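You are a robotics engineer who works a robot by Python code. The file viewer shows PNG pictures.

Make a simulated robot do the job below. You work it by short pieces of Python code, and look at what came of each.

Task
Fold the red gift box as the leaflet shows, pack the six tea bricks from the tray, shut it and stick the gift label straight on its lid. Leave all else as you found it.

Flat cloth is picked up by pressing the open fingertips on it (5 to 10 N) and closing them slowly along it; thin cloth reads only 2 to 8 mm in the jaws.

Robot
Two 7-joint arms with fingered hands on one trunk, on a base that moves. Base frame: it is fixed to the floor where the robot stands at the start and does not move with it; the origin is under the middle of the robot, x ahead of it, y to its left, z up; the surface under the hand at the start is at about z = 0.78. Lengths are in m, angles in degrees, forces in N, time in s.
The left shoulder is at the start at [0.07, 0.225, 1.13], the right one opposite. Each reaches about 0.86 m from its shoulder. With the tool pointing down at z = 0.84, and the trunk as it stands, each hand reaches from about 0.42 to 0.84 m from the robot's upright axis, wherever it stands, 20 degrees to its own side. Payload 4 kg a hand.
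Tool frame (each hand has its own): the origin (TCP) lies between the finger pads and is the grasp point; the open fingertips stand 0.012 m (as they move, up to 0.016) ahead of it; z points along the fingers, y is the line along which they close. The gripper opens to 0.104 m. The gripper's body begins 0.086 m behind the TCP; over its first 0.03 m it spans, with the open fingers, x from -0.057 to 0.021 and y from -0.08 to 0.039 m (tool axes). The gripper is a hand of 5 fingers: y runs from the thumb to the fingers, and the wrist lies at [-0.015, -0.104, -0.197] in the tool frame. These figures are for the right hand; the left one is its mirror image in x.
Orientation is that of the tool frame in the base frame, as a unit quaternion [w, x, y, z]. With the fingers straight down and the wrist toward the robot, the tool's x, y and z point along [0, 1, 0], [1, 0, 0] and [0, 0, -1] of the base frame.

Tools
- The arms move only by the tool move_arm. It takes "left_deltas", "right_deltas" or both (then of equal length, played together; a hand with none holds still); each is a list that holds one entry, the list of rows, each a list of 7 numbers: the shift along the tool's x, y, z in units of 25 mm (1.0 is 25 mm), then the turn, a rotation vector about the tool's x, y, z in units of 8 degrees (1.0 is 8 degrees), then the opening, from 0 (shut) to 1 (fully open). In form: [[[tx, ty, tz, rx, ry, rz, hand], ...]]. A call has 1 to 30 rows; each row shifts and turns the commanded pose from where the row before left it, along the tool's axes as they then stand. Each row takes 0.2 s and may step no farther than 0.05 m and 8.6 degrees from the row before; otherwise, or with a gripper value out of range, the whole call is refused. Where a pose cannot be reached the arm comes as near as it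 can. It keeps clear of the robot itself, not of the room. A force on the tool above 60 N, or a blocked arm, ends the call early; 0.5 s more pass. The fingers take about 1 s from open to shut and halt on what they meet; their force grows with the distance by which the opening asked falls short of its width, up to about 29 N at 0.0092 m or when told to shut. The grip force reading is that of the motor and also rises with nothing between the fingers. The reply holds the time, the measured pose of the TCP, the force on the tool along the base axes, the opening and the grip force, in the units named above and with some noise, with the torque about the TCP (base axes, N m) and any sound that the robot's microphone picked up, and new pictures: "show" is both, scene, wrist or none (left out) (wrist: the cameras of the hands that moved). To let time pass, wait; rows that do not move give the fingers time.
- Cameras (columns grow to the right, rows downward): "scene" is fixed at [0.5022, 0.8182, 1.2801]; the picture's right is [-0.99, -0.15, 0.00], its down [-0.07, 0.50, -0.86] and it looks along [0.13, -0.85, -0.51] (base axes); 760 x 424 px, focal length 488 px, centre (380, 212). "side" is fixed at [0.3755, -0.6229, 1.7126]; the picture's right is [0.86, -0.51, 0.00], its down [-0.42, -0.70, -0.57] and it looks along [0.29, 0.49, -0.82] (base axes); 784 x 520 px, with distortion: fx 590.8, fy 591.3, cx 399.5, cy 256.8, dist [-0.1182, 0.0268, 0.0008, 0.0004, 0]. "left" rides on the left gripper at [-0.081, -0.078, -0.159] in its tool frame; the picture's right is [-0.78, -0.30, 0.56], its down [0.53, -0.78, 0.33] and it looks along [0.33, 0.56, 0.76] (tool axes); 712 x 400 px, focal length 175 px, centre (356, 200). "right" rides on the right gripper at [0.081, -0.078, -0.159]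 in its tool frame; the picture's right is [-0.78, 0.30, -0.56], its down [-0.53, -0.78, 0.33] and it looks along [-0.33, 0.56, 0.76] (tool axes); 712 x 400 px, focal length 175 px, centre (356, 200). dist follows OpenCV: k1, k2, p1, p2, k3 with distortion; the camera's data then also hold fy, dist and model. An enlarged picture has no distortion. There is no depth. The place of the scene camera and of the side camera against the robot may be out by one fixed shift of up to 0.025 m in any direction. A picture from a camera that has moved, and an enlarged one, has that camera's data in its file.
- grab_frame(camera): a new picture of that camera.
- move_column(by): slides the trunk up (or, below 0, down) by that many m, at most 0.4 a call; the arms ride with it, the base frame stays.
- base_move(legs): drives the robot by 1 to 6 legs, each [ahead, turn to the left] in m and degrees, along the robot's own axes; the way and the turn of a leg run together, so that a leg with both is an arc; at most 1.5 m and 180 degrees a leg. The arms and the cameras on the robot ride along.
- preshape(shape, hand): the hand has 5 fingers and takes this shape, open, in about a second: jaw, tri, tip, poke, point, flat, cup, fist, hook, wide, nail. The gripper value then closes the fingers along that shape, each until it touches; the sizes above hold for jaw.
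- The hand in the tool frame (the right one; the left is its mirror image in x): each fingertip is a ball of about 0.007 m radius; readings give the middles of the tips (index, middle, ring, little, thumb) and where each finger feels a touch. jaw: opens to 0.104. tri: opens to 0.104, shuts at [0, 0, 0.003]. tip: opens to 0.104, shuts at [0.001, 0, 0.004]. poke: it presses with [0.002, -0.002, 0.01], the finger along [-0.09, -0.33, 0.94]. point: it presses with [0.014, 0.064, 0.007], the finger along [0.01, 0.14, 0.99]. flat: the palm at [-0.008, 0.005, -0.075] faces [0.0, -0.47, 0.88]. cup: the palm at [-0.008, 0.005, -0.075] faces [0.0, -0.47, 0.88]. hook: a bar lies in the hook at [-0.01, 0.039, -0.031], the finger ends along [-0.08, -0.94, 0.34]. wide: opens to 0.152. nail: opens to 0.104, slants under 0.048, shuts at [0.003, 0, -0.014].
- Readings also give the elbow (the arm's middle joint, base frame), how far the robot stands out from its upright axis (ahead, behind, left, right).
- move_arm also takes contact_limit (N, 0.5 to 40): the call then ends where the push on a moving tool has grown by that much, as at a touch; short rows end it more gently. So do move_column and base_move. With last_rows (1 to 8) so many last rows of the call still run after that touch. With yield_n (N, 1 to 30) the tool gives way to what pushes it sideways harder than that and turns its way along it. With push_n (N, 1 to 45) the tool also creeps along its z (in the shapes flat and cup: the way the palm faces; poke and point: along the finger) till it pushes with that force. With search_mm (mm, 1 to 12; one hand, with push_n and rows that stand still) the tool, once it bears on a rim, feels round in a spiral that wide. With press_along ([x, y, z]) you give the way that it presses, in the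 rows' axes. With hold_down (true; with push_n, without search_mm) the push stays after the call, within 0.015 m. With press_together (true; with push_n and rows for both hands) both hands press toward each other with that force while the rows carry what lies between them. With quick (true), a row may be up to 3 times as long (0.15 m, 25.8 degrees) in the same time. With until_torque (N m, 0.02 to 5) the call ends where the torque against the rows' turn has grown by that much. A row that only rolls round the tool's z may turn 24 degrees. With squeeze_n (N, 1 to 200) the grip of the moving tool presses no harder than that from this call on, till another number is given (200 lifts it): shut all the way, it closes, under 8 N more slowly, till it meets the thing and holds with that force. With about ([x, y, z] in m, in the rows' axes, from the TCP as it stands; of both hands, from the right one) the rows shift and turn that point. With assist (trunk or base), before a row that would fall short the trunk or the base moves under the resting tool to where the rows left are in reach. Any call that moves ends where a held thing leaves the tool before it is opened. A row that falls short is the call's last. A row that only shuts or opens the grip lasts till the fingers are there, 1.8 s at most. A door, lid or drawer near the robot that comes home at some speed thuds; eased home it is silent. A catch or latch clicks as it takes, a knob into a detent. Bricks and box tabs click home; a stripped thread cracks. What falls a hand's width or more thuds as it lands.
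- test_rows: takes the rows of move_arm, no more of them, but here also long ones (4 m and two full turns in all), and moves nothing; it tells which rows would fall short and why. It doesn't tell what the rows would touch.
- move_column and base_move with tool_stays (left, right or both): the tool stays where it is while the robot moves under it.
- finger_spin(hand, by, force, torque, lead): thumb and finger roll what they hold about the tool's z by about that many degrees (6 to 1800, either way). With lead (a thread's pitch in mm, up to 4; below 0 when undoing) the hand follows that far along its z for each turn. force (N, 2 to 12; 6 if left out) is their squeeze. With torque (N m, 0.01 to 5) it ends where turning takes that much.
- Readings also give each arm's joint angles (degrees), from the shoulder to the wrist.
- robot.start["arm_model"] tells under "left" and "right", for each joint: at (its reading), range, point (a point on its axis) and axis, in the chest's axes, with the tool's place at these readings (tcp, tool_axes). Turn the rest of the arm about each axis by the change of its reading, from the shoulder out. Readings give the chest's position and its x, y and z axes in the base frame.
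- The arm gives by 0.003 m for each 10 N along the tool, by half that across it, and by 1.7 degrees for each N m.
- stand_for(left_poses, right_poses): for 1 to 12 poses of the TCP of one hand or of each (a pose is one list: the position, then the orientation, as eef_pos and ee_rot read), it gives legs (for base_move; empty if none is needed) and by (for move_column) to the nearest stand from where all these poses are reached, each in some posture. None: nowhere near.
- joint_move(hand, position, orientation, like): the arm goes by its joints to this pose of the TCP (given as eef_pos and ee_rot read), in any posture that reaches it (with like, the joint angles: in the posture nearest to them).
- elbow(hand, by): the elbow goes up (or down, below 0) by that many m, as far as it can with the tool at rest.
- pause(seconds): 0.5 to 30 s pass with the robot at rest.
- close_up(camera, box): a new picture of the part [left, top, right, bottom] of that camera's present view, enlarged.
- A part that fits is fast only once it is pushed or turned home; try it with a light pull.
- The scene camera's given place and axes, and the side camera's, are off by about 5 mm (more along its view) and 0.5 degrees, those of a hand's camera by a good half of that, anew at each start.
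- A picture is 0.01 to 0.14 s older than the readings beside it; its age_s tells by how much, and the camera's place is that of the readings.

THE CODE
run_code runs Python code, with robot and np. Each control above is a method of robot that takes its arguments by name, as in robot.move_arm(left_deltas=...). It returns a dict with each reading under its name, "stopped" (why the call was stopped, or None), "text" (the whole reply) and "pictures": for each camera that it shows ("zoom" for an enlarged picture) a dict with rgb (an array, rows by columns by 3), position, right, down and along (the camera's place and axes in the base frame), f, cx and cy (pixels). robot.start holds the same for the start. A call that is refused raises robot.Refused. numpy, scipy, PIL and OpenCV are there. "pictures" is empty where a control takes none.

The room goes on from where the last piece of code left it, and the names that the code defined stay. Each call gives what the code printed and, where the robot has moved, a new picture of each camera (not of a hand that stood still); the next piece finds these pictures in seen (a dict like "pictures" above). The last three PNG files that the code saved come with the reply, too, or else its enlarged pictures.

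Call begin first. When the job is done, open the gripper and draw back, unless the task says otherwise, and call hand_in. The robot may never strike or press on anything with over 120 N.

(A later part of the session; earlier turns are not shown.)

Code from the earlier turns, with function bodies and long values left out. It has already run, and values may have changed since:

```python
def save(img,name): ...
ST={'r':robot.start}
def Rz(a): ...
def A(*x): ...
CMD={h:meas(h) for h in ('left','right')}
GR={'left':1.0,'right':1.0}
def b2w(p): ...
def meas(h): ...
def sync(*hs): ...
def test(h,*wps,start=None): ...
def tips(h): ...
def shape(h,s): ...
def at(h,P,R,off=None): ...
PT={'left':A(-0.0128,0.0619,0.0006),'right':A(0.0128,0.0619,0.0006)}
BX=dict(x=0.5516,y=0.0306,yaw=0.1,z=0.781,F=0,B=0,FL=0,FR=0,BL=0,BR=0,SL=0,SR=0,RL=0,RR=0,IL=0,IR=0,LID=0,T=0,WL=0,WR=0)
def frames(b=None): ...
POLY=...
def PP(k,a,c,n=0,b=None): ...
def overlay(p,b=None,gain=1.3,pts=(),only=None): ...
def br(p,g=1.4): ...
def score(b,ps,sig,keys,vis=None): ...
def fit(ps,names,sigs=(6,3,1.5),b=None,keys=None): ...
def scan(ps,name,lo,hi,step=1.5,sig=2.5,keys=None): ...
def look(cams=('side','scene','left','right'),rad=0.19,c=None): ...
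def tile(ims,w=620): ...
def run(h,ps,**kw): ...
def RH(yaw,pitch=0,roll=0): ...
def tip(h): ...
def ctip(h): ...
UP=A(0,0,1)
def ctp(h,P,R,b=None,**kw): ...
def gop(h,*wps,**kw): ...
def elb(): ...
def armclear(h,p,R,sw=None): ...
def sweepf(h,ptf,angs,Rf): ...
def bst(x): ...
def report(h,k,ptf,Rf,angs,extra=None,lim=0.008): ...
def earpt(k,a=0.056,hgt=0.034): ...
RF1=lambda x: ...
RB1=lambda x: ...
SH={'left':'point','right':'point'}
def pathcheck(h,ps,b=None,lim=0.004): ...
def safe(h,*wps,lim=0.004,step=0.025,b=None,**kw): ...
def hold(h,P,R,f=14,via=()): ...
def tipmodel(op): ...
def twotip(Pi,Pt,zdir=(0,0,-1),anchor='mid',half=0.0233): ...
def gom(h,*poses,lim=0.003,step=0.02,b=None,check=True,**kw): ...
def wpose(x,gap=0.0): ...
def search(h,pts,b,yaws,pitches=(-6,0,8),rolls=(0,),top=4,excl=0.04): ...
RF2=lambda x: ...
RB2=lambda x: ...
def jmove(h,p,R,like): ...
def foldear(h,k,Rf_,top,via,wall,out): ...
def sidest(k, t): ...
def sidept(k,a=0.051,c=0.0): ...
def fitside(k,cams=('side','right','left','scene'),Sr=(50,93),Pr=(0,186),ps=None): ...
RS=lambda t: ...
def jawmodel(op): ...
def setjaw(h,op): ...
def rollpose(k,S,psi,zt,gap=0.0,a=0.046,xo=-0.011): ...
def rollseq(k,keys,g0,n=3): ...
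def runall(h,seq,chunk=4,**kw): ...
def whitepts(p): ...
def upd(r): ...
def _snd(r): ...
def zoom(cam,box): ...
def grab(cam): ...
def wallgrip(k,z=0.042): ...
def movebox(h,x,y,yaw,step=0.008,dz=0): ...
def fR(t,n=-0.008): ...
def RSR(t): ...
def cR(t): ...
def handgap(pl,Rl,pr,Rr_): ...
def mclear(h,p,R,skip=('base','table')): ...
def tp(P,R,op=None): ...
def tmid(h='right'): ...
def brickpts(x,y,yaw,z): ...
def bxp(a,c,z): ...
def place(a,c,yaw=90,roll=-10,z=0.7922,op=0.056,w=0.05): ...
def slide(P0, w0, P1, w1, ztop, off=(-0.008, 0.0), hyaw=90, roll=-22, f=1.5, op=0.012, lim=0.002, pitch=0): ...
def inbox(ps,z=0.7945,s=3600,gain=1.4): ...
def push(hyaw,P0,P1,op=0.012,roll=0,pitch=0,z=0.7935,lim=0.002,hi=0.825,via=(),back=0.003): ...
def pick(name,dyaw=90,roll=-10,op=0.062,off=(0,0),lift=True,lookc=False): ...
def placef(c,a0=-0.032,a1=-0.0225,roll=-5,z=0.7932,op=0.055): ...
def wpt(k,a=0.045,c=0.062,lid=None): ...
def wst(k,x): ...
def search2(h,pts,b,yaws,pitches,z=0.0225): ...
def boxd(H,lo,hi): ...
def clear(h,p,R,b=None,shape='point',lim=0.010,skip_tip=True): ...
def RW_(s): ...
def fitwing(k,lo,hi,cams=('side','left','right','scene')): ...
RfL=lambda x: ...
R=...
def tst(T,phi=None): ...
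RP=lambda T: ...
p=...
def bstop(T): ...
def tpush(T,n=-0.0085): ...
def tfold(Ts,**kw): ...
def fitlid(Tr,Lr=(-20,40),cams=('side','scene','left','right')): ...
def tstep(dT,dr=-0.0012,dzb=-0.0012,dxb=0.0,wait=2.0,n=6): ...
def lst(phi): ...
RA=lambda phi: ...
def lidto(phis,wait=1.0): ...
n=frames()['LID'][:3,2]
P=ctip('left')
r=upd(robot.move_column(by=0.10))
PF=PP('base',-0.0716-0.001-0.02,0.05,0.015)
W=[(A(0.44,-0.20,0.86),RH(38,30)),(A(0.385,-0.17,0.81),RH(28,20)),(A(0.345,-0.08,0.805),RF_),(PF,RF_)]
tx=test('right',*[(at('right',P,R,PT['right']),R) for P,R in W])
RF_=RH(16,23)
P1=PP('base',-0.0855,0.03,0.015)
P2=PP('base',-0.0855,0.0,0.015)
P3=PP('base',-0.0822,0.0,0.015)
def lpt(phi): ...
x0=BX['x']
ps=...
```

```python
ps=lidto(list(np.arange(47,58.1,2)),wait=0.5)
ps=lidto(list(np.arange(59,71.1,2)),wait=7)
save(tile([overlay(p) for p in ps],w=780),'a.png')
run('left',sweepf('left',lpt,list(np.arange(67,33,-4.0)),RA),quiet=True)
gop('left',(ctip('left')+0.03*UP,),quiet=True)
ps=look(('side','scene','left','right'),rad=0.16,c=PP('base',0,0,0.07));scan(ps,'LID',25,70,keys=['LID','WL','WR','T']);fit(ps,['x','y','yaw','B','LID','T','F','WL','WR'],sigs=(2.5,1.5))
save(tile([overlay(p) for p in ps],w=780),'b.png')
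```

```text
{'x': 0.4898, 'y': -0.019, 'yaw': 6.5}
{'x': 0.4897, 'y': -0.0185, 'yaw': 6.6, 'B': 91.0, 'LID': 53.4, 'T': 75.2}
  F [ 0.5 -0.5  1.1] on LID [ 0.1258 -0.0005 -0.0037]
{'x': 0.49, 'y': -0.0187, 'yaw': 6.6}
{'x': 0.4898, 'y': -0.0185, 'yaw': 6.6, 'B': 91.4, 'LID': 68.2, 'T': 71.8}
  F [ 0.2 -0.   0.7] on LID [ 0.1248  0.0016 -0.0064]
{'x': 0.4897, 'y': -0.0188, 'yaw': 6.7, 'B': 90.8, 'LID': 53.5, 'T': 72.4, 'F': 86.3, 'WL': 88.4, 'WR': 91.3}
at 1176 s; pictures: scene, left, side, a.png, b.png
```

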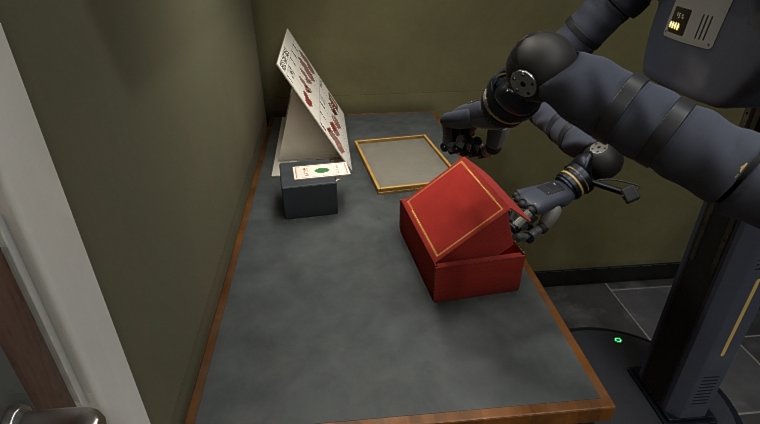

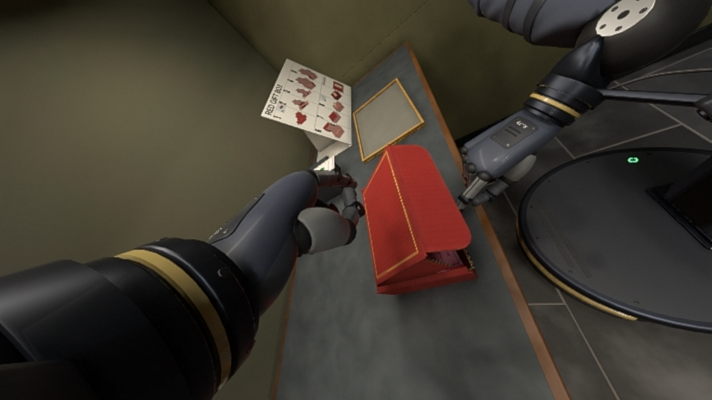

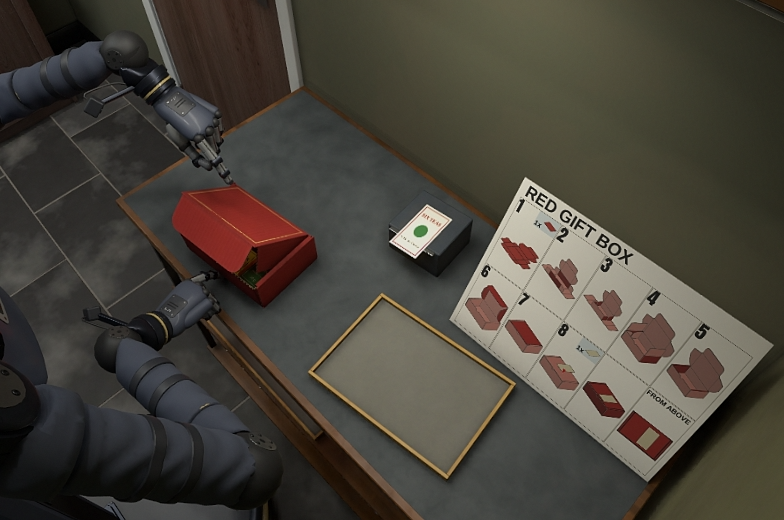

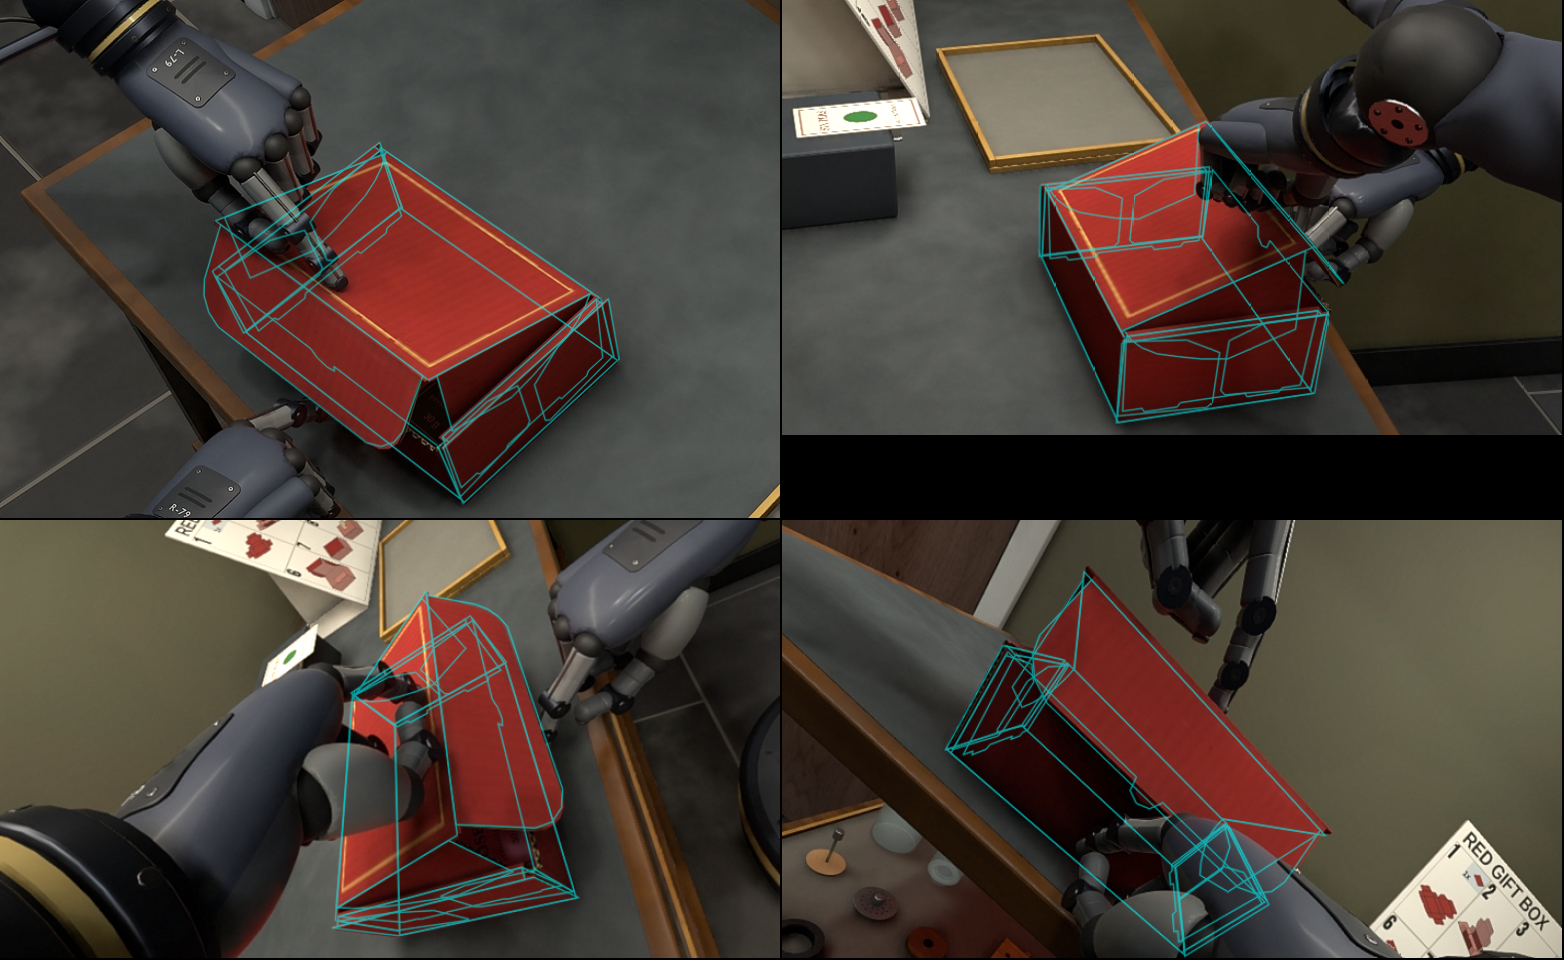

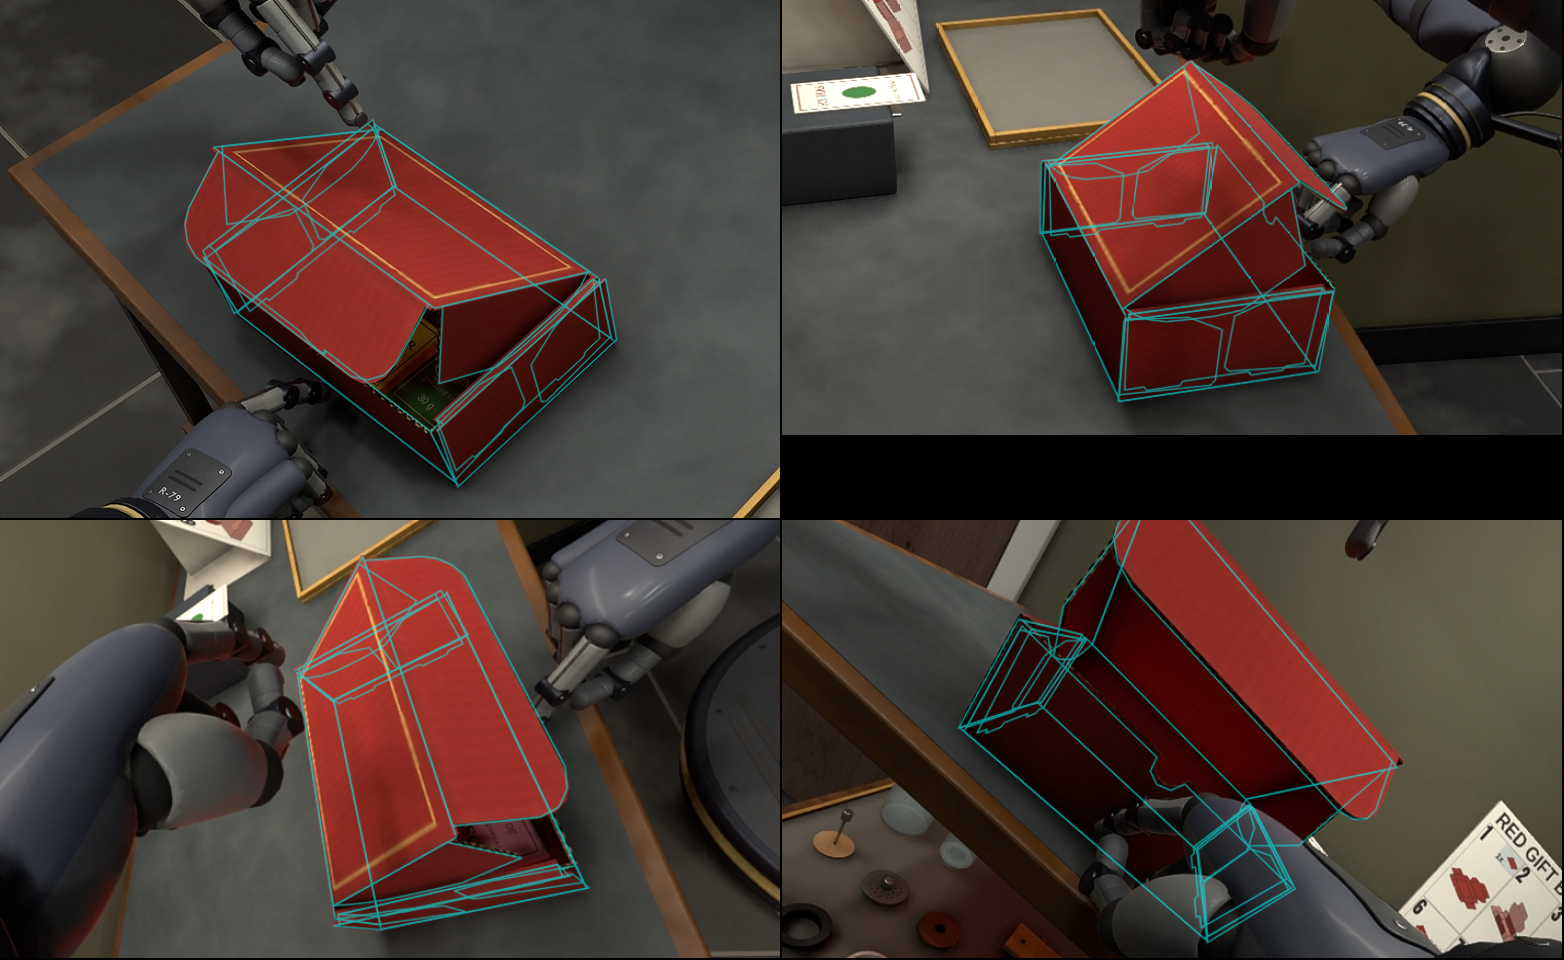

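```python
RK=RH(-76,8,12);PK=PP('base',0.0716+0.001+0.0075,0.0,0.056)
print(ctp('left',PK,RK,lim=0.015))
safe('left',(PK+A(0.012,0,0.13),RK),(PK+A(0.012,0,0),),lim=0.003)
gop('left',(PK,),step=0.003,quiet=True);print(b2w(ST['r']['left_force']).round(1),ST['r'].get('left_touch'))
safe('right',(ctip('right')+A(-0.02,-0.02,0.005),),(A(0.385,-0.12,0.83),RH(22,28)),lim=0.002)
def cpose(phi,T,dl=0.028,at_=0.04,gap=0.0,gt=None):
    b={**lst(phi),'T':T}
    Pi=PP('LID',0.1396-dl,0.0,-0.009-gap,b);Pt=PP('T',at_,0.0,-0.009-(gap if gt is None else gt),b)
    p,R=twotip(Pi,Pt);return p,R,np.linalg.norm(Pi-Pt)-0.015,b
CK=[(54.3,72.4,0.028,0.046,0.008),(54.3,72.4,0.028,0.046,0.001),(55,90,0.028,0.043,0),(57,110,0.028,0.040,0),(64,110,0.028,0.039,0),(71,108,0.028,0.036,0)]
for q in CK:
    p,R,op,b=cpose(*q);setjaw('right',op)
    print(q,p.round(3),round(op,4),round(np.degrees(np.arccos(-R[2,2])),1),clear('right',p,R,b,shape='jaw',lim=0.005,skip_tip=False),round(handgap(*meas('left'),p,R),3),armclear('right',p,R))
SH['right']='point'
p,R,op,b=cpose(*CK[0]);print(test('right',(p+A(-0.04,-0.05,0.02),R),(p-0.03*R[:,2],R),(p,R),cpose(*CK[-1])[:2])[:300])
```

```text
{'B:idx': -2.9, 'LID:thumb': -9.9, 'WL:thumb': 5.2}
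Traceback (most recent call last):
  File "code149", line 3, in <module>
    safe('left',(PK+A(0.012,0,0.13),RK),(PK+A(0.012,0,0),),lim=0.003)
    ~~~~^^^^^^^^^^^^^^^^^^^^^^^^^^^^^^^^^^^^^^^^^^^^^^^^^^^^^^^^^^^^^
  File "code53", line 18, in safe
    if w[0]<lim or wa<0.02: raise RuntimeError('path too close: %s of %d, arm %.3f'%(w,len(fine),wa))
                            ^^^^^^^^^^^^^^^^^^^^^^^^^^^^^^^^^^^^^^^^^^^^^^^^^^^^^^^^^^^^^^^^^^^^^^^^^
RuntimeError: path too close: (-0.003, 'LID:thumb', 28) of 29, arm 0.186
at 1176 s; pictures: none, as the robot has not moved
```

```python
RK=RH(-80,8,-14)
print(ctp('left',PK,RK,lim=0.015),armclear('left',at('left',PK,RK,PT['left']),RK))
tx=test('left',*[(at('left',P,RK,PT['left']),RK) for P in (PK+A(0.012,0,0.13),PK+A(0.012,0,0))]);print(tx[:200])
assert tx.startswith('every')
safe('left',(PK+A(0.012,0,0.13),RK),(PK+A(0.012,0,0),),lim=0.003)
gop('left',(PK,),step=0.003,quiet=True);print(b2w(ST['r']['left_force']).round(1),ST['r'].get('left_touch'))
safe('right',(ctip('right')+A(-0.02,-0.02,0.005),),(A(0.385,-0.12,0.83),RH(22,28)),lim=0.002)
def cpose(phi,T,dl=0.028,at_=0.04,gap=0.0,gt=None):
    b={**lst(phi),'T':T}
    Pi=PP('LID',0.1396-dl,0.0,-0.009-gap,b);Pt=PP('T',at_,0.0,-0.009-(gap if gt is None else gt),b)
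    p,R=twotip(Pi,Pt);return p,R,np.linalg.norm(Pi-Pt)-0.015,b
CK=[(54.3,72.4,0.028,0.046,0.008),(54.3,72.4,0.028,0.046,0.001),(55,90,0.028,0.043,0),(57,110,0.028,0.040,0),(64,110,0.028,0.039,0),(71,108,0.028,0.036,0)]
for q in CK:
    p,R,op,b=cpose(*q);setjaw('right',op)
    print(q,p.round(3),round(op,4),round(np.degrees(np.arccos(-R[2,2])),1),clear('right',p,R,b,shape='jaw',lim=0.005,skip_tip=False),round(handgap(*meas('left'),p,R),3),armclear('right',p,R))
SH['right']='point'
p,R,op,b=cpose(*CK[0]);print(test('right',(p+A(-0.04,-0.05,0.02),R),(p-0.03*R[:,2],R),(p,R),cpose(*CK[-1])[:2])[:300])
```

```text
{'B:idx': 2.5, 'LID:thumb': 2.6} {'elbow': array([0.315, 0.264, 1.057]), 'table': 0.172, 'reach': 0.595}
every row is in reach
left fingertips at the last pose, as now bent (base frame): [[0.566, 0.128, 0.839], [0.57, 0.213, 0.879], [0.583, 0.222, 0.881], [0.595, 0.227, 0.882], [0.554, 0.162, 0.862]]
[0.2 0.4 0.1] None
(54.3, 72.4, 0.028, 0.046, 0.008) [ 0.44  -0.025  0.927] 0.0655 8.1 {} 0.095 {'elbow': array([ 0.352, -0.361,  1.081]), 'table': 0.241, 'reach': 0.381}
(54.3, 72.4, 0.028, 0.046, 0.001) [ 0.44  -0.025  0.921] 0.0573 9.0 {'LID:idx': 1.4, 'T:thumb': 1.6} 0.097 {'elbow': array([ 0.35 , -0.361,  1.077]), 'table': 0.238, 'reach': 0.381}
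(55, 90, 0.028, 0.043, 0) [ 0.443 -0.024  0.914] 0.0488 19.6 {'LID:idx': 0.4, 'T:thumb': 0.6} 0.098 {'elbow': array([ 0.341, -0.363,  1.061]), 'table': 0.222, 'reach': 0.376}
(57, 110, 0.028, 0.04, 0) [ 0.447 -0.024  0.907] 0.0396 32.4 {'LID:idx': 0.4, 'T:thumb': 0.5} 0.099 {'elbow': array([ 0.329, -0.362,  1.043]), 'table': 0.205, 'reach': 0.384}
(64, 110, 0.028, 0.039, 0) [ 0.441 -0.025  0.893] 0.0389 38.6 {'LID:idx': 0.4, 'T:thumb': 0.5} 0.103 {'elbow': array([ 0.32 , -0.359,  1.03 ]), 'table': 0.189, 'reach': 0.396}
(71, 108, 0.028, 0.036, 0) [ 0.436 -0.025  0.88 ] 0.0376 42.1 {'LID:idx': 0.4, 'T:thumb': 0.5} 0.105 {'elbow': array([ 0.313, -0.356,  1.021]), 'table': 0.175, 'reach': 0.408}
every row is in reach
right fingertips at the last pose, as now bent (base frame): [[0.467, 0.109, 0.921], [0.39, 0.054, 0.917], [0.392, 0.039, 0.92], [0.392, 0.026, 0.923], [0.426, 0.098, 0.92]]
at 1182 s; pictures: scene, right, left, side
```

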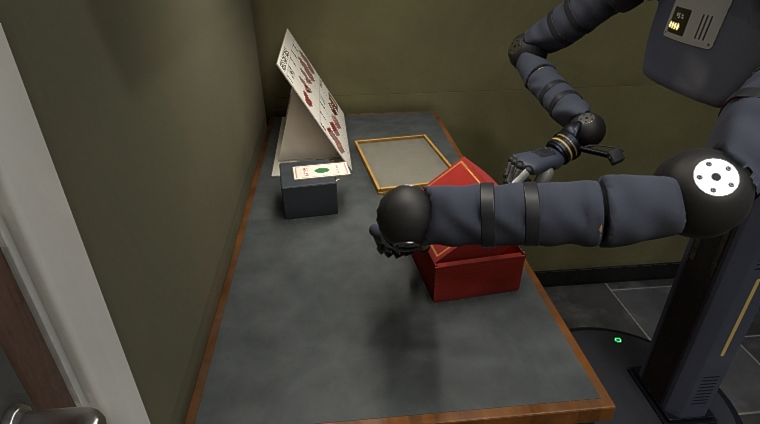

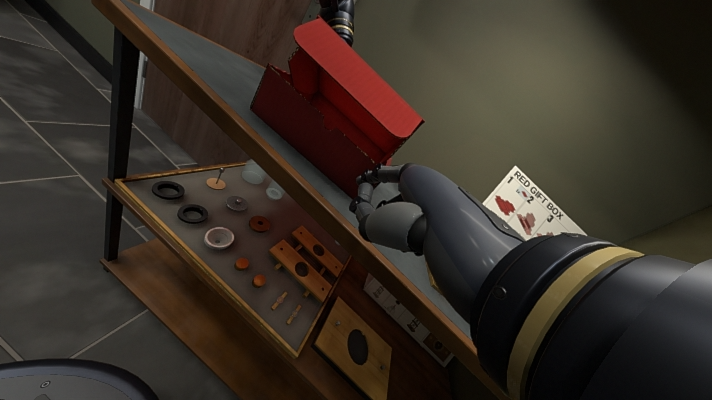

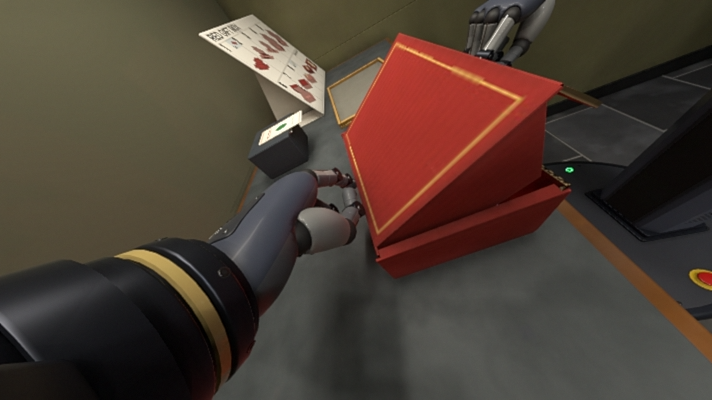

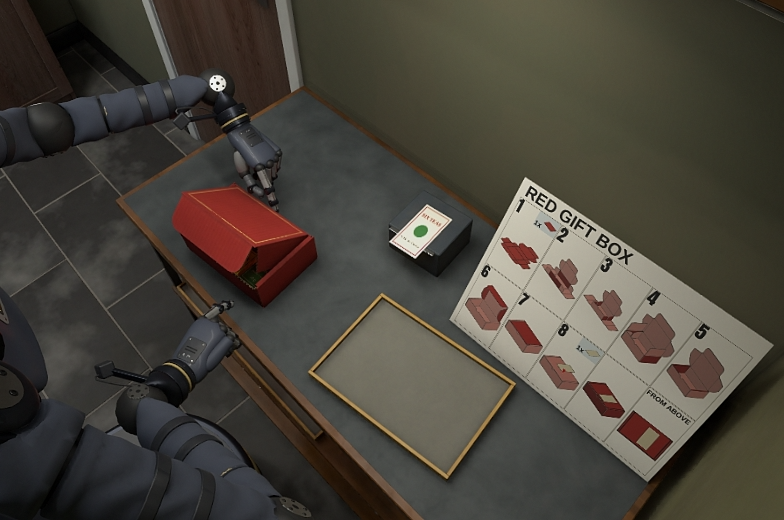

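```python
W=[(A(0.385,-0.02,0.83),RH(10,22)),(A(0.378,0.0,0.92),RH(8,12)),(A(0.42,0.0,0.98),RH(7,8)),(A(0.49,-0.01,0.995),RH(7,8))]
print([armclear('right',at('right',P,R,PT['right']),R)['reach'] for P,R in W])
tx=test('right',*[(at('right',P,R,PT['right']),R) for P,R in W]);print(tx[:300]);assert tx.startswith('every')
safe('right',*W)
shape('right','jaw');sync('right');setjaw('right',0.066)
run('right',[(*CMD['right'],0.066/0.104)]*2,quiet=True,squeeze_n=29)
p,R,op,b=cpose(*CK[0])
gom('right',(p+0.04*UP,R),(p,R),step=0.012);elb()
ps=look(('side','scene','left','right'),rad=0.12,c=PP('T',0.0,0,0));fit(ps,['x','y','yaw','B','LID','T','F'],sigs=(2,1.3))
save(tile([overlay(p,pts=tips('right')[[0,4]]) for p in ps],w=780),'a.png')
M=frames();T=tips('right');print((np.linalg.inv(M['LID'])@A(*T[0],1)).round(4),(np.linalg.inv(M['T'])@A(*T[4],1)).round(4))
```

```text
[0.376, 0.323, 0.324, 0.355]
every row is in reach
right fingertips at the last pose, as now bent (base frame): [[0.477, 0.108, 0.995], [0.413, 0.058, 1.042], [0.417, 0.044, 1.047], [0.419, 0.032, 1.052], [0.443, 0.1, 1.017]]
elbows [0.311 0.255 1.049] [ 0.235 -0.311  0.948]
{'x': 0.4891, 'y': -0.0184, 'yaw': 6.6, 'B': 90.6, 'LID': 54.2, 'T': 72.6, 'F': 86.0}
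[ 0.11    0.0066 -0.0195  1.    ] [ 0.044   0.0005 -0.018   1.    ]
at 1191 s; pictures: scene, right, side, a.png
```

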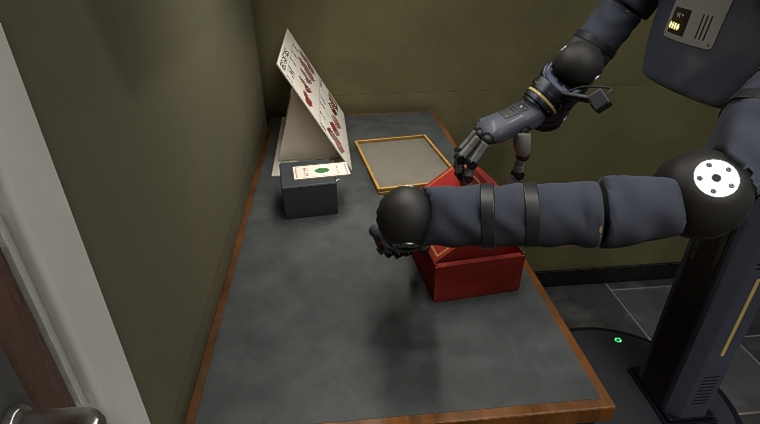

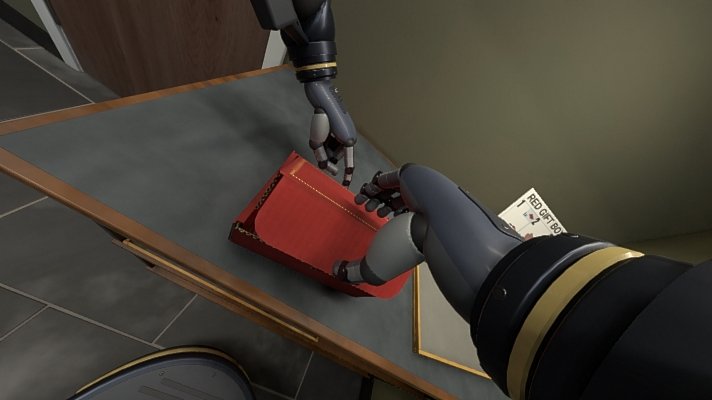

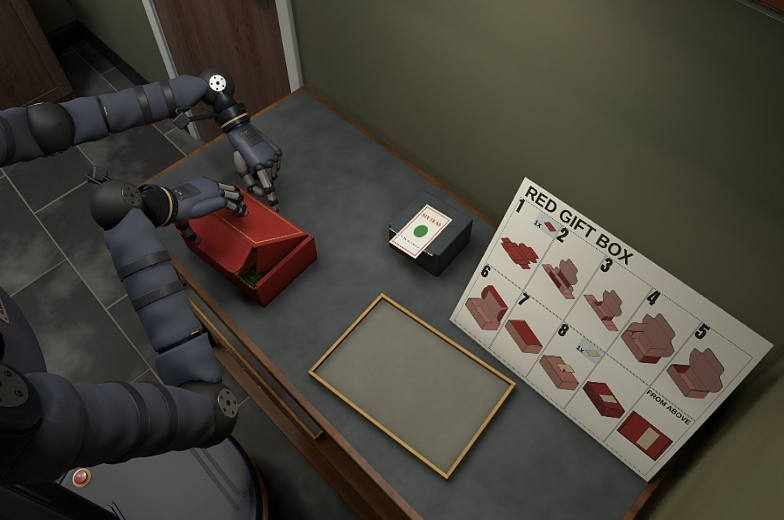

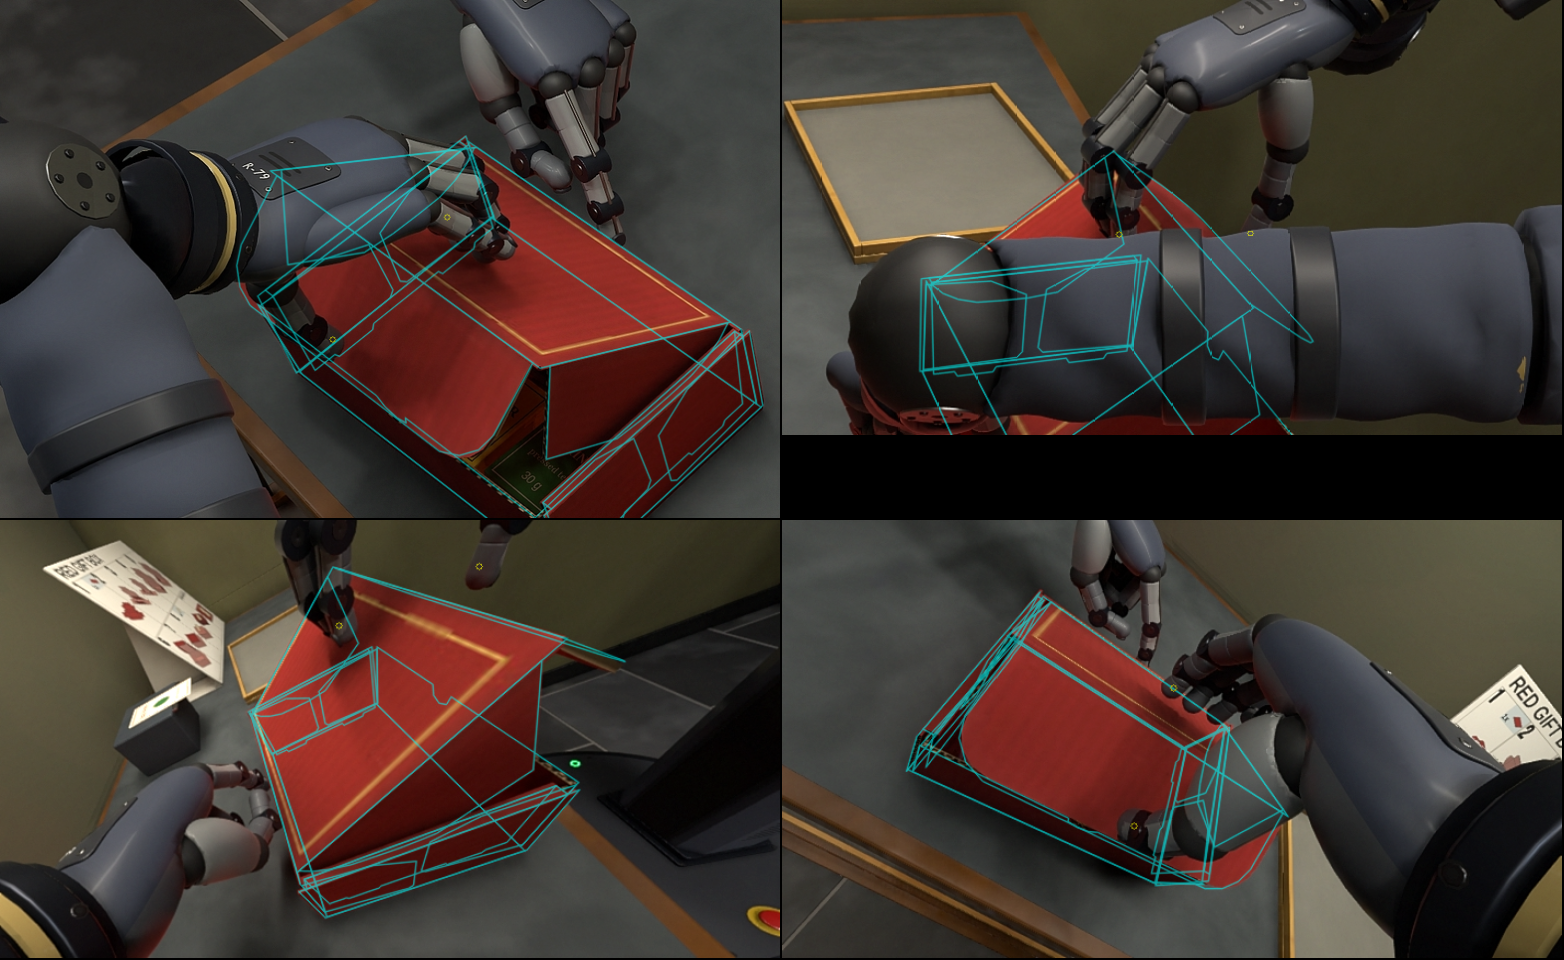

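```python
def cseq(keys,g0,n=3):
    seq=[];g=g0
    for a,b_ in zip(keys[:-1],keys[1:]):
        for t in np.arange(1,n+1)/n:
            q=np.array(a)+(np.array(b_)-np.array(a))*t;p,R,op,_=cpose(*q)
            if abs(op-g*0.104)>=0.0033: g=op/0.104
            seq.append((p,R,g))
    return seq
K2=[CK[0],CK[1],CK[2],(57,112,0.028,0.040,0)]
seq=cseq(K2,GR['right']);gl=cpose(57,112,0.028,0.040,0)[2]-0.001
seq=[s if i<len(seq)-2 else (s[0],s[1],gl/0.104) for i,s in enumerate(seq)]
p,R,op,b=cpose(60,112,0.028,0.040,0);seq.append((p,R,gl/0.104))
print([round(s[2]*104,1) for s in seq])
r=runall('right',seq,chunk=10)
ps=look(('side','left','right'),rad=0.10,c=PP('base',-0.06,0,0.08))
BX.update(LID=60,T=105)
for _ in range(2): scan(ps,'LID',48,72,keys=['LID','WL','WR']);scan(ps,'T',80,120,keys=['T'])
fit(ps,['x','y','yaw','LID','T'],sigs=(2,))
save(tile([overlay(p) for p in ps],w=780),'a.png');print(b2w(r['left_force']).round(1),(np.linalg.inv(frames()['base'])@A(*PP('T',0.0624,0,0),1)).round(4))
```

```text
[66.0, np.float64(60.0), np.float64(60.0), np.float64(54.7), np.float64(54.7), np.float64(48.8), np.float64(48.8), np.float64(37.9), np.float64(37.9), np.float64(37.9)]
  new keys {'stopped in row 10 (right hand)': 'the held thing left the tool; the commanded pose is now the measured one'}
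t=1193.3 stopped=stopped in row 10 (right hand): the held thing left the tool; the commanded pose is now the measured one
  r p=[ 0.4448 -0.0226  0.9082] err=[0.5 0.9 7.9] 3.4deg F=[-2.7 -0.6  1. ] op=0.0388 gf=0.0
  | left_touch: [[-0.0186, 0.0641, 0.0024], -, -, -, -]
  | right_touch: [-, -, -, -, [-0.0006, -0.0264, 0.0088]]
  | right joints allow a turn about the tool's z of: [40.0, -230.0]
  | stops so far: 1
  | stopped in row 10 (right hand): the held thing left the tool; the commanded pose is now the measured one
10 op 0.0388 ask 0.0379 gf 0.2 [-5.2 -1.2  4. ] [None, None, None, None, 1] []
{'x': 0.492, 'y': -0.0192, 'yaw': 7.2, 'LID': 63.6, 'T': 97.0}
[ 3.   0.8 -0.3] [-0.0749  0.      0.0705  1.    ]
at 1195 s; pictures: scene, right, side, a.png
```

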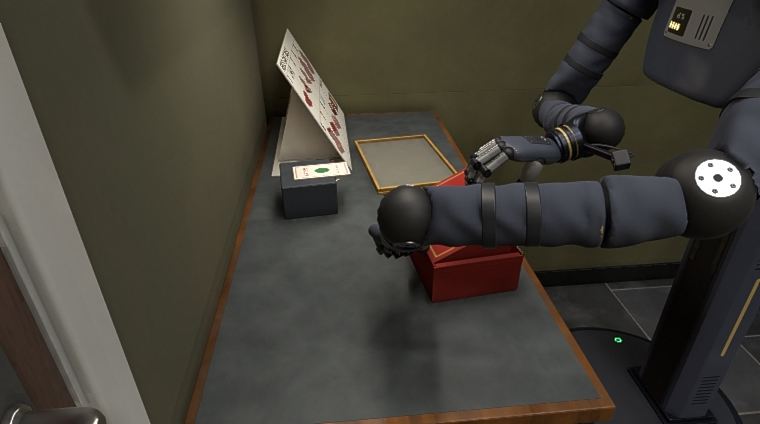

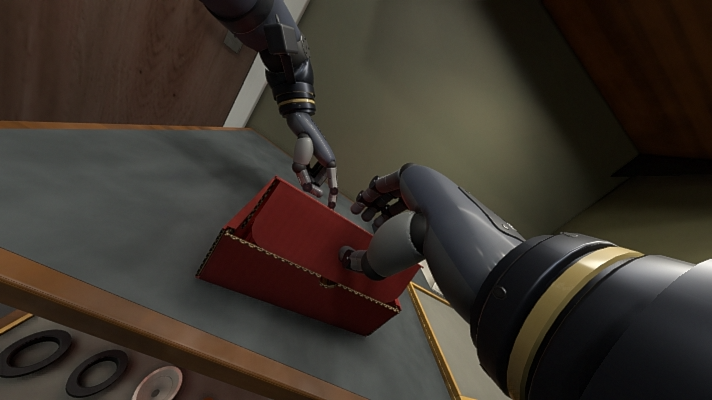

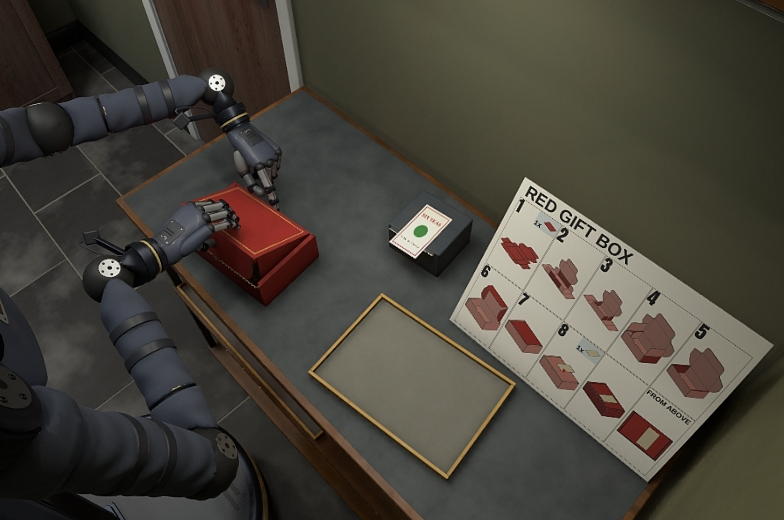

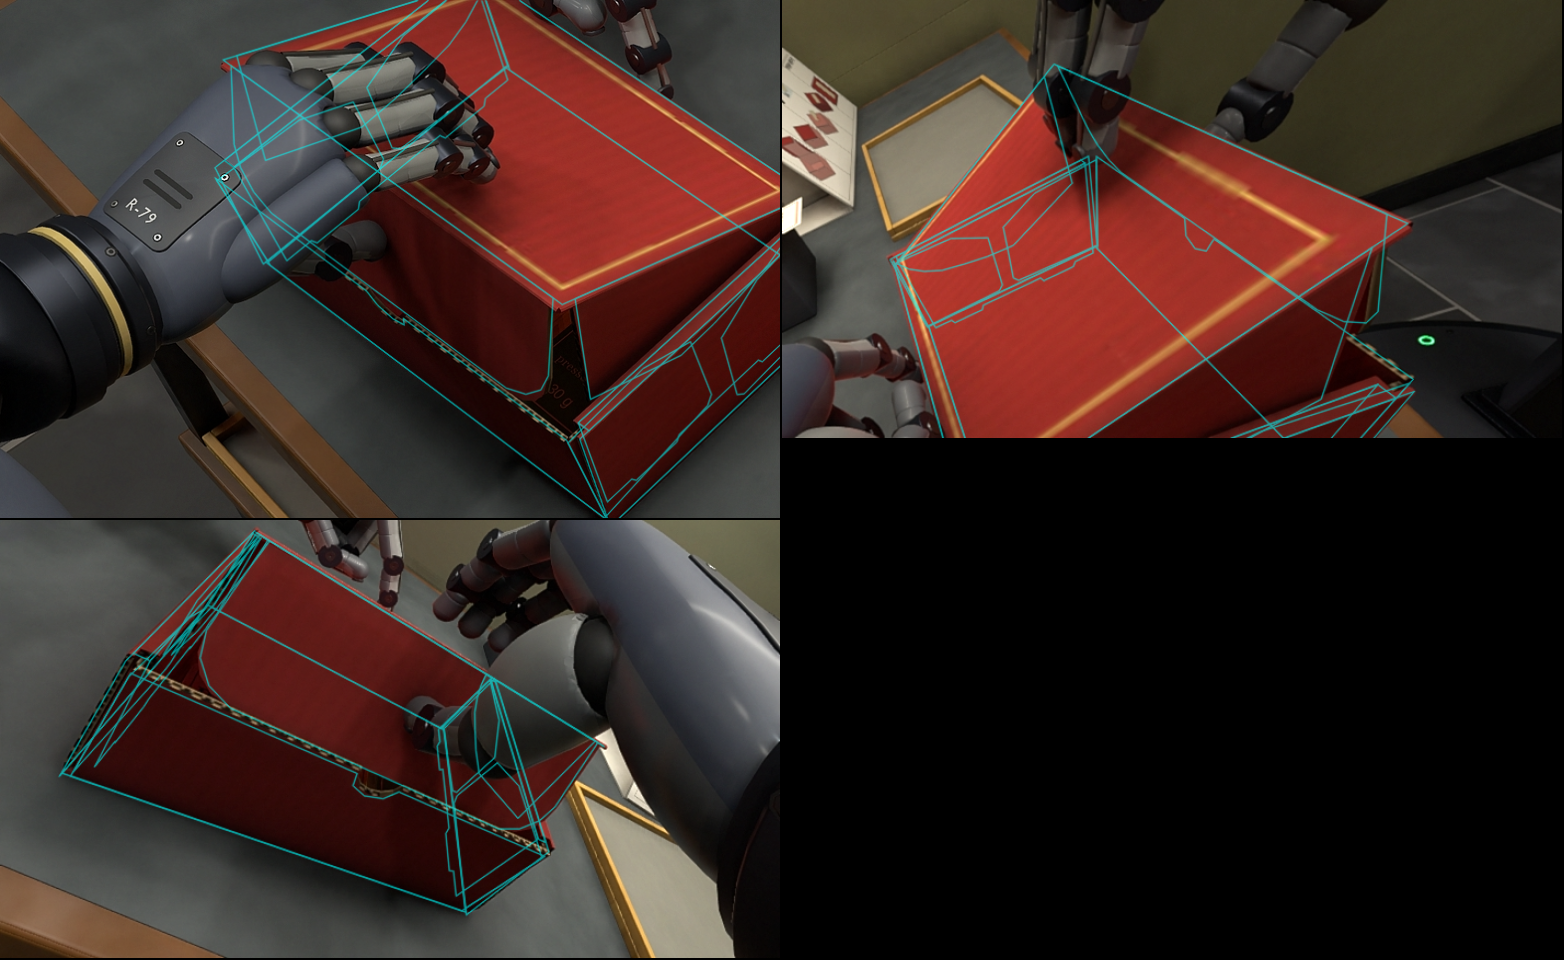

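```python
fx=Rz(BX['yaw'])@A(1,0,0);p,R=CMD['right']
r=run('right',[(p+fx*0.007*t+UP*0.001*t,R,GR['right']) for t in (0.33,0.66,1)],quiet=True)
print(b2w(r['right_force']).round(1),b2w(r['left_force']).round(1),r.get('right_touch'),r['stopped'])
ps=look(('side','left','right'),rad=0.09,c=PP('base',-0.07,0,0.075))
for _ in range(2): scan(ps,'LID',55,75,keys=['LID','WL','WR']);scan(ps,'T',90,120,keys=['T'])
fit(ps,['x','y','yaw','LID','T','F','B'],sigs=(2,))
save(tile([br(ps[0]),br(ps[2],1.8),overlay(ps[0]),overlay(ps[2])],w=780),'a.png');print((np.linalg.inv(frames()['base'])@A(*PP('T',0.0624,0,0),1)).round(4),(np.linalg.inv(frames()['base'])@A(*PP('F',0.068,0,0),1)).round(4))
```

```text
[-5.4 -1.5  3.1] [ 4.1  0.3 -0.6] [None, None, None, None, [-0.0005, -0.0241, 0.0066]] None
{'x': 0.4932, 'y': -0.0185, 'yaw': 7.1, 'LID': 63.6, 'T': 109.6, 'F': 86.7, 'B': 91.3}
[-0.0623  0.      0.0659  1.    ] [-0.0755  0.      0.0679  1.    ]
at 1196 s; pictures: scene, right, side, a.png
```

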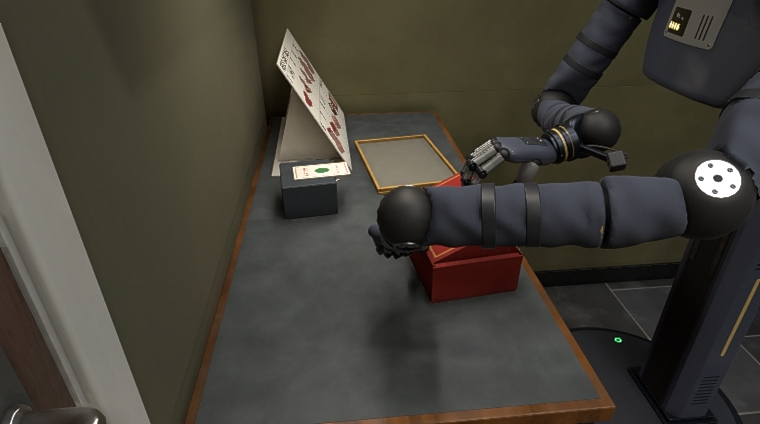

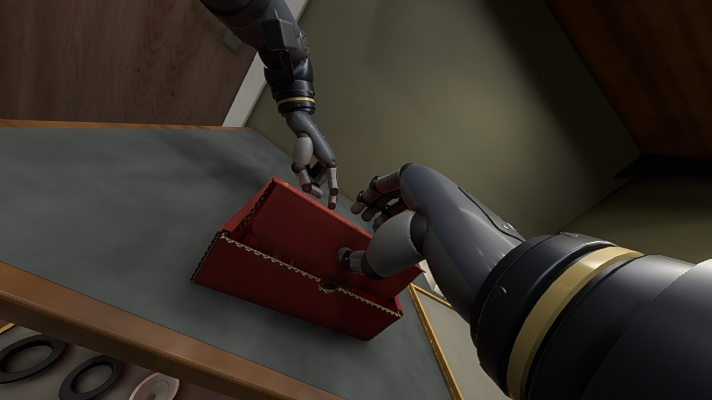

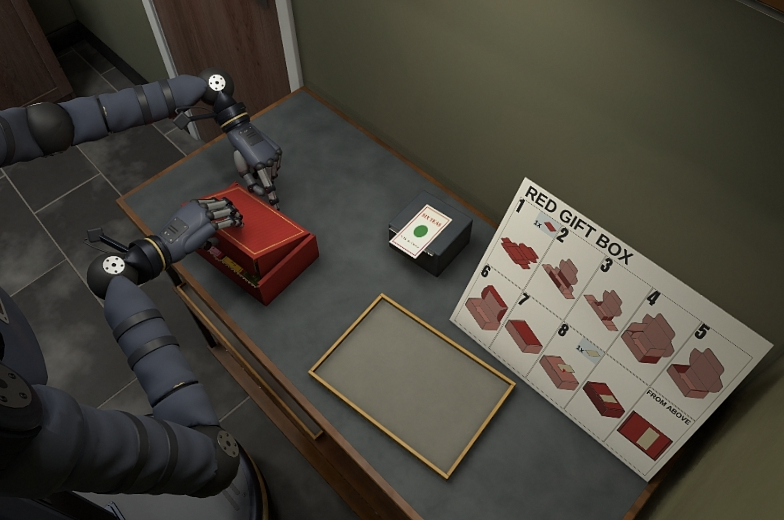

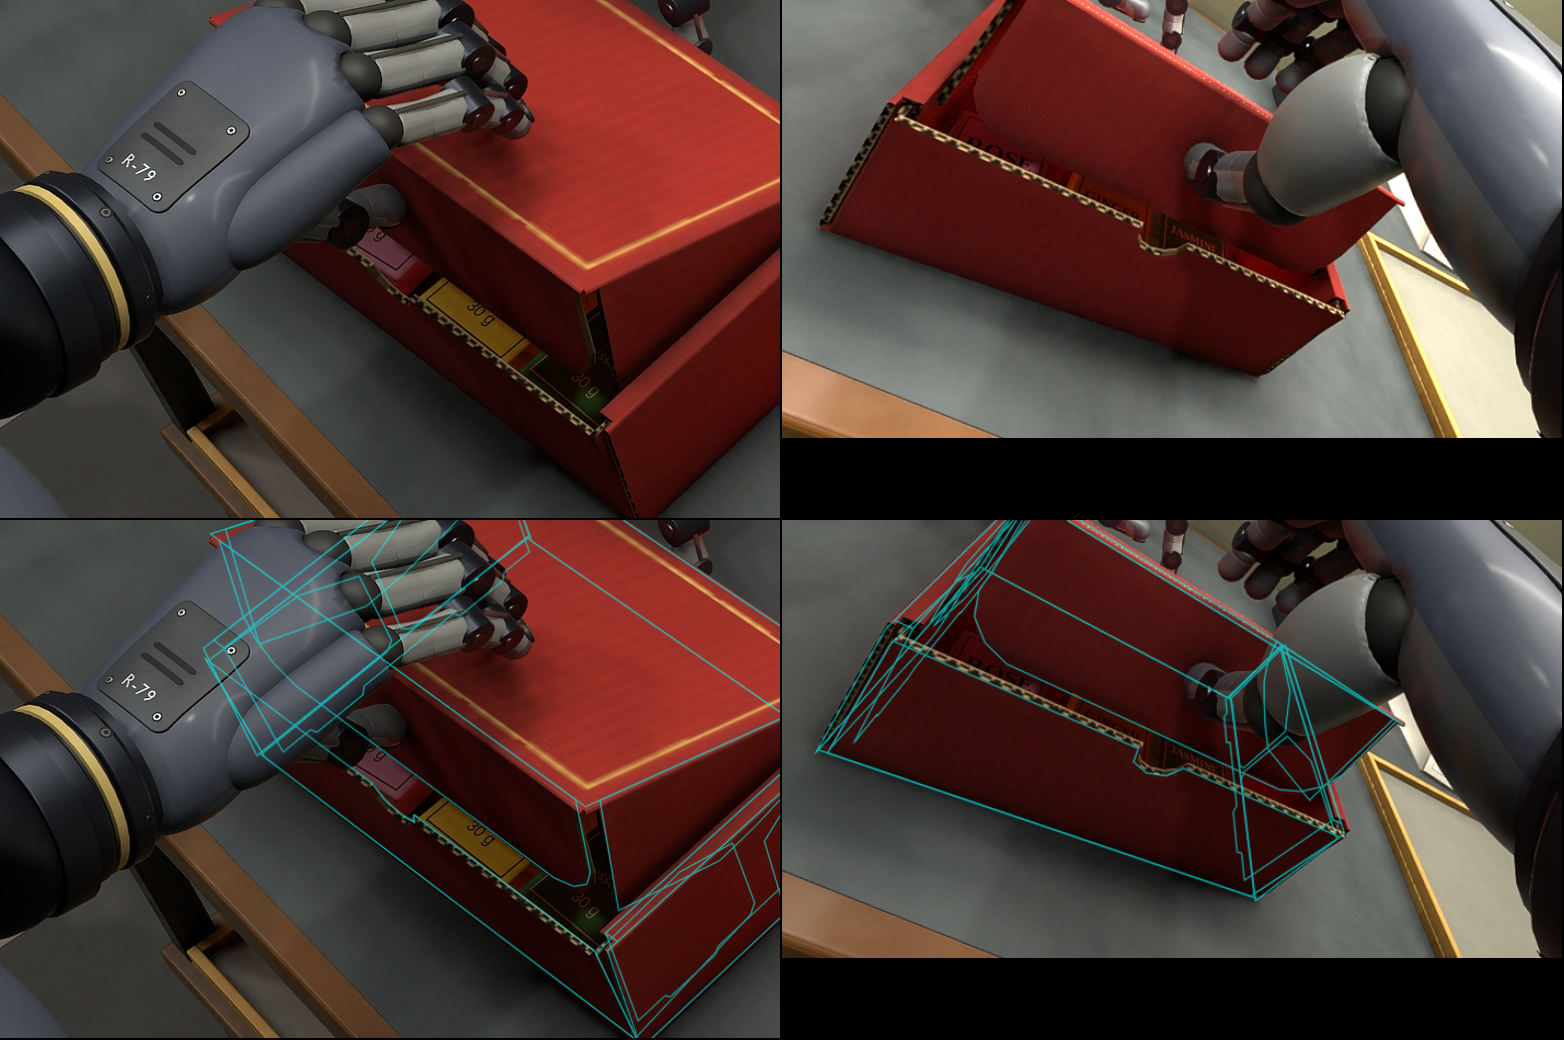

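```python
p,R=CMD['right'];g=GR['right']
def fpose(phi,op,pitch,dl=0.03):
    Rr_=RH(BX['yaw'],pitch);Pi=PP('LID',0.1396-dl,0.0,-0.009,lst(phi));return (Pi-Rr_@A(0,op/2+0.0075,0.004),Rr_,op/0.104)
s1=[(p+fx*dx+UP*dz,R,g) for dx,dz in ((-0.003,-0.006),(-0.006,-0.012),(-0.009,-0.018),(-0.010,-0.021))]
s2=[fpose(74,0.050,31),fpose(76,0.058,25),fpose(79,0.062,20),fpose(82,0.062,16),fpose(85,0.062,14)]
for q,(phi,T) in zip([s1[-1]]+s2,((74,103),(74,100),(76,98),(79,96),(82,94),(85,92))):
    setjaw('right',q[2]*0.104);print(q[0].round(3),clear('right',q[0],q[1],{**lst(phi),'T':T},shape='jaw',lim=0.004,skip_tip=False))
r=runall('right',s1,chunk=4)
r=runall('right',s2,chunk=5)
ps=look(('side','left','right'),rad=0.12,c=PP('base',-0.04,0,0.06))
BX.update(LID=84,T=93)
scan(ps,'LID',70,92,step=1,keys=['LID','WL','WR']);fit(ps,['x','y','yaw','LID','F','B'],sigs=(2,),keys=[k for k in POLY if k!='T'])
save(tile([br(ps[0]),br(ps[2],1.8),overlay(ps[0]),br(ps[1])],w=780),'a.png');print(b2w(r['right_force']).round(1),r.get('right_touch'))
```

```text
[ 0.441 -0.024  0.88 ] {'T:thumb': -2.9}
[ 0.431 -0.026  0.875] {'LID:mid': 0.6}
[ 0.425 -0.027  0.873] {'LID:idx': 0.7}
[ 0.42  -0.027  0.87 ] {'LID:idx': 0.7}
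[ 0.418 -0.028  0.867] {'LID:idx': 0.8}
[ 0.417 -0.028  0.863] {'LID:idx': 0.8}
4 op 0.0357 ask 0.0379 gf 0.1 [-3.3 -0.1  1.4] [None, None, None, None, 1] []
5 op 0.0622 ask 0.0620 gf 0.1 [ 1.3 -0.7  2.2] [None, 1, None, None, None] []
{'x': 0.4894, 'y': -0.0188, 'yaw': 6.9, 'LID': 82.3, 'F': 90.2, 'B': 91.3}
[ 1.3 -0.7  2.2] [None, [-0.012, 0.0408, 0.0123], None, None, None]
at 1199 s; pictures: scene, right, side, a.png
```

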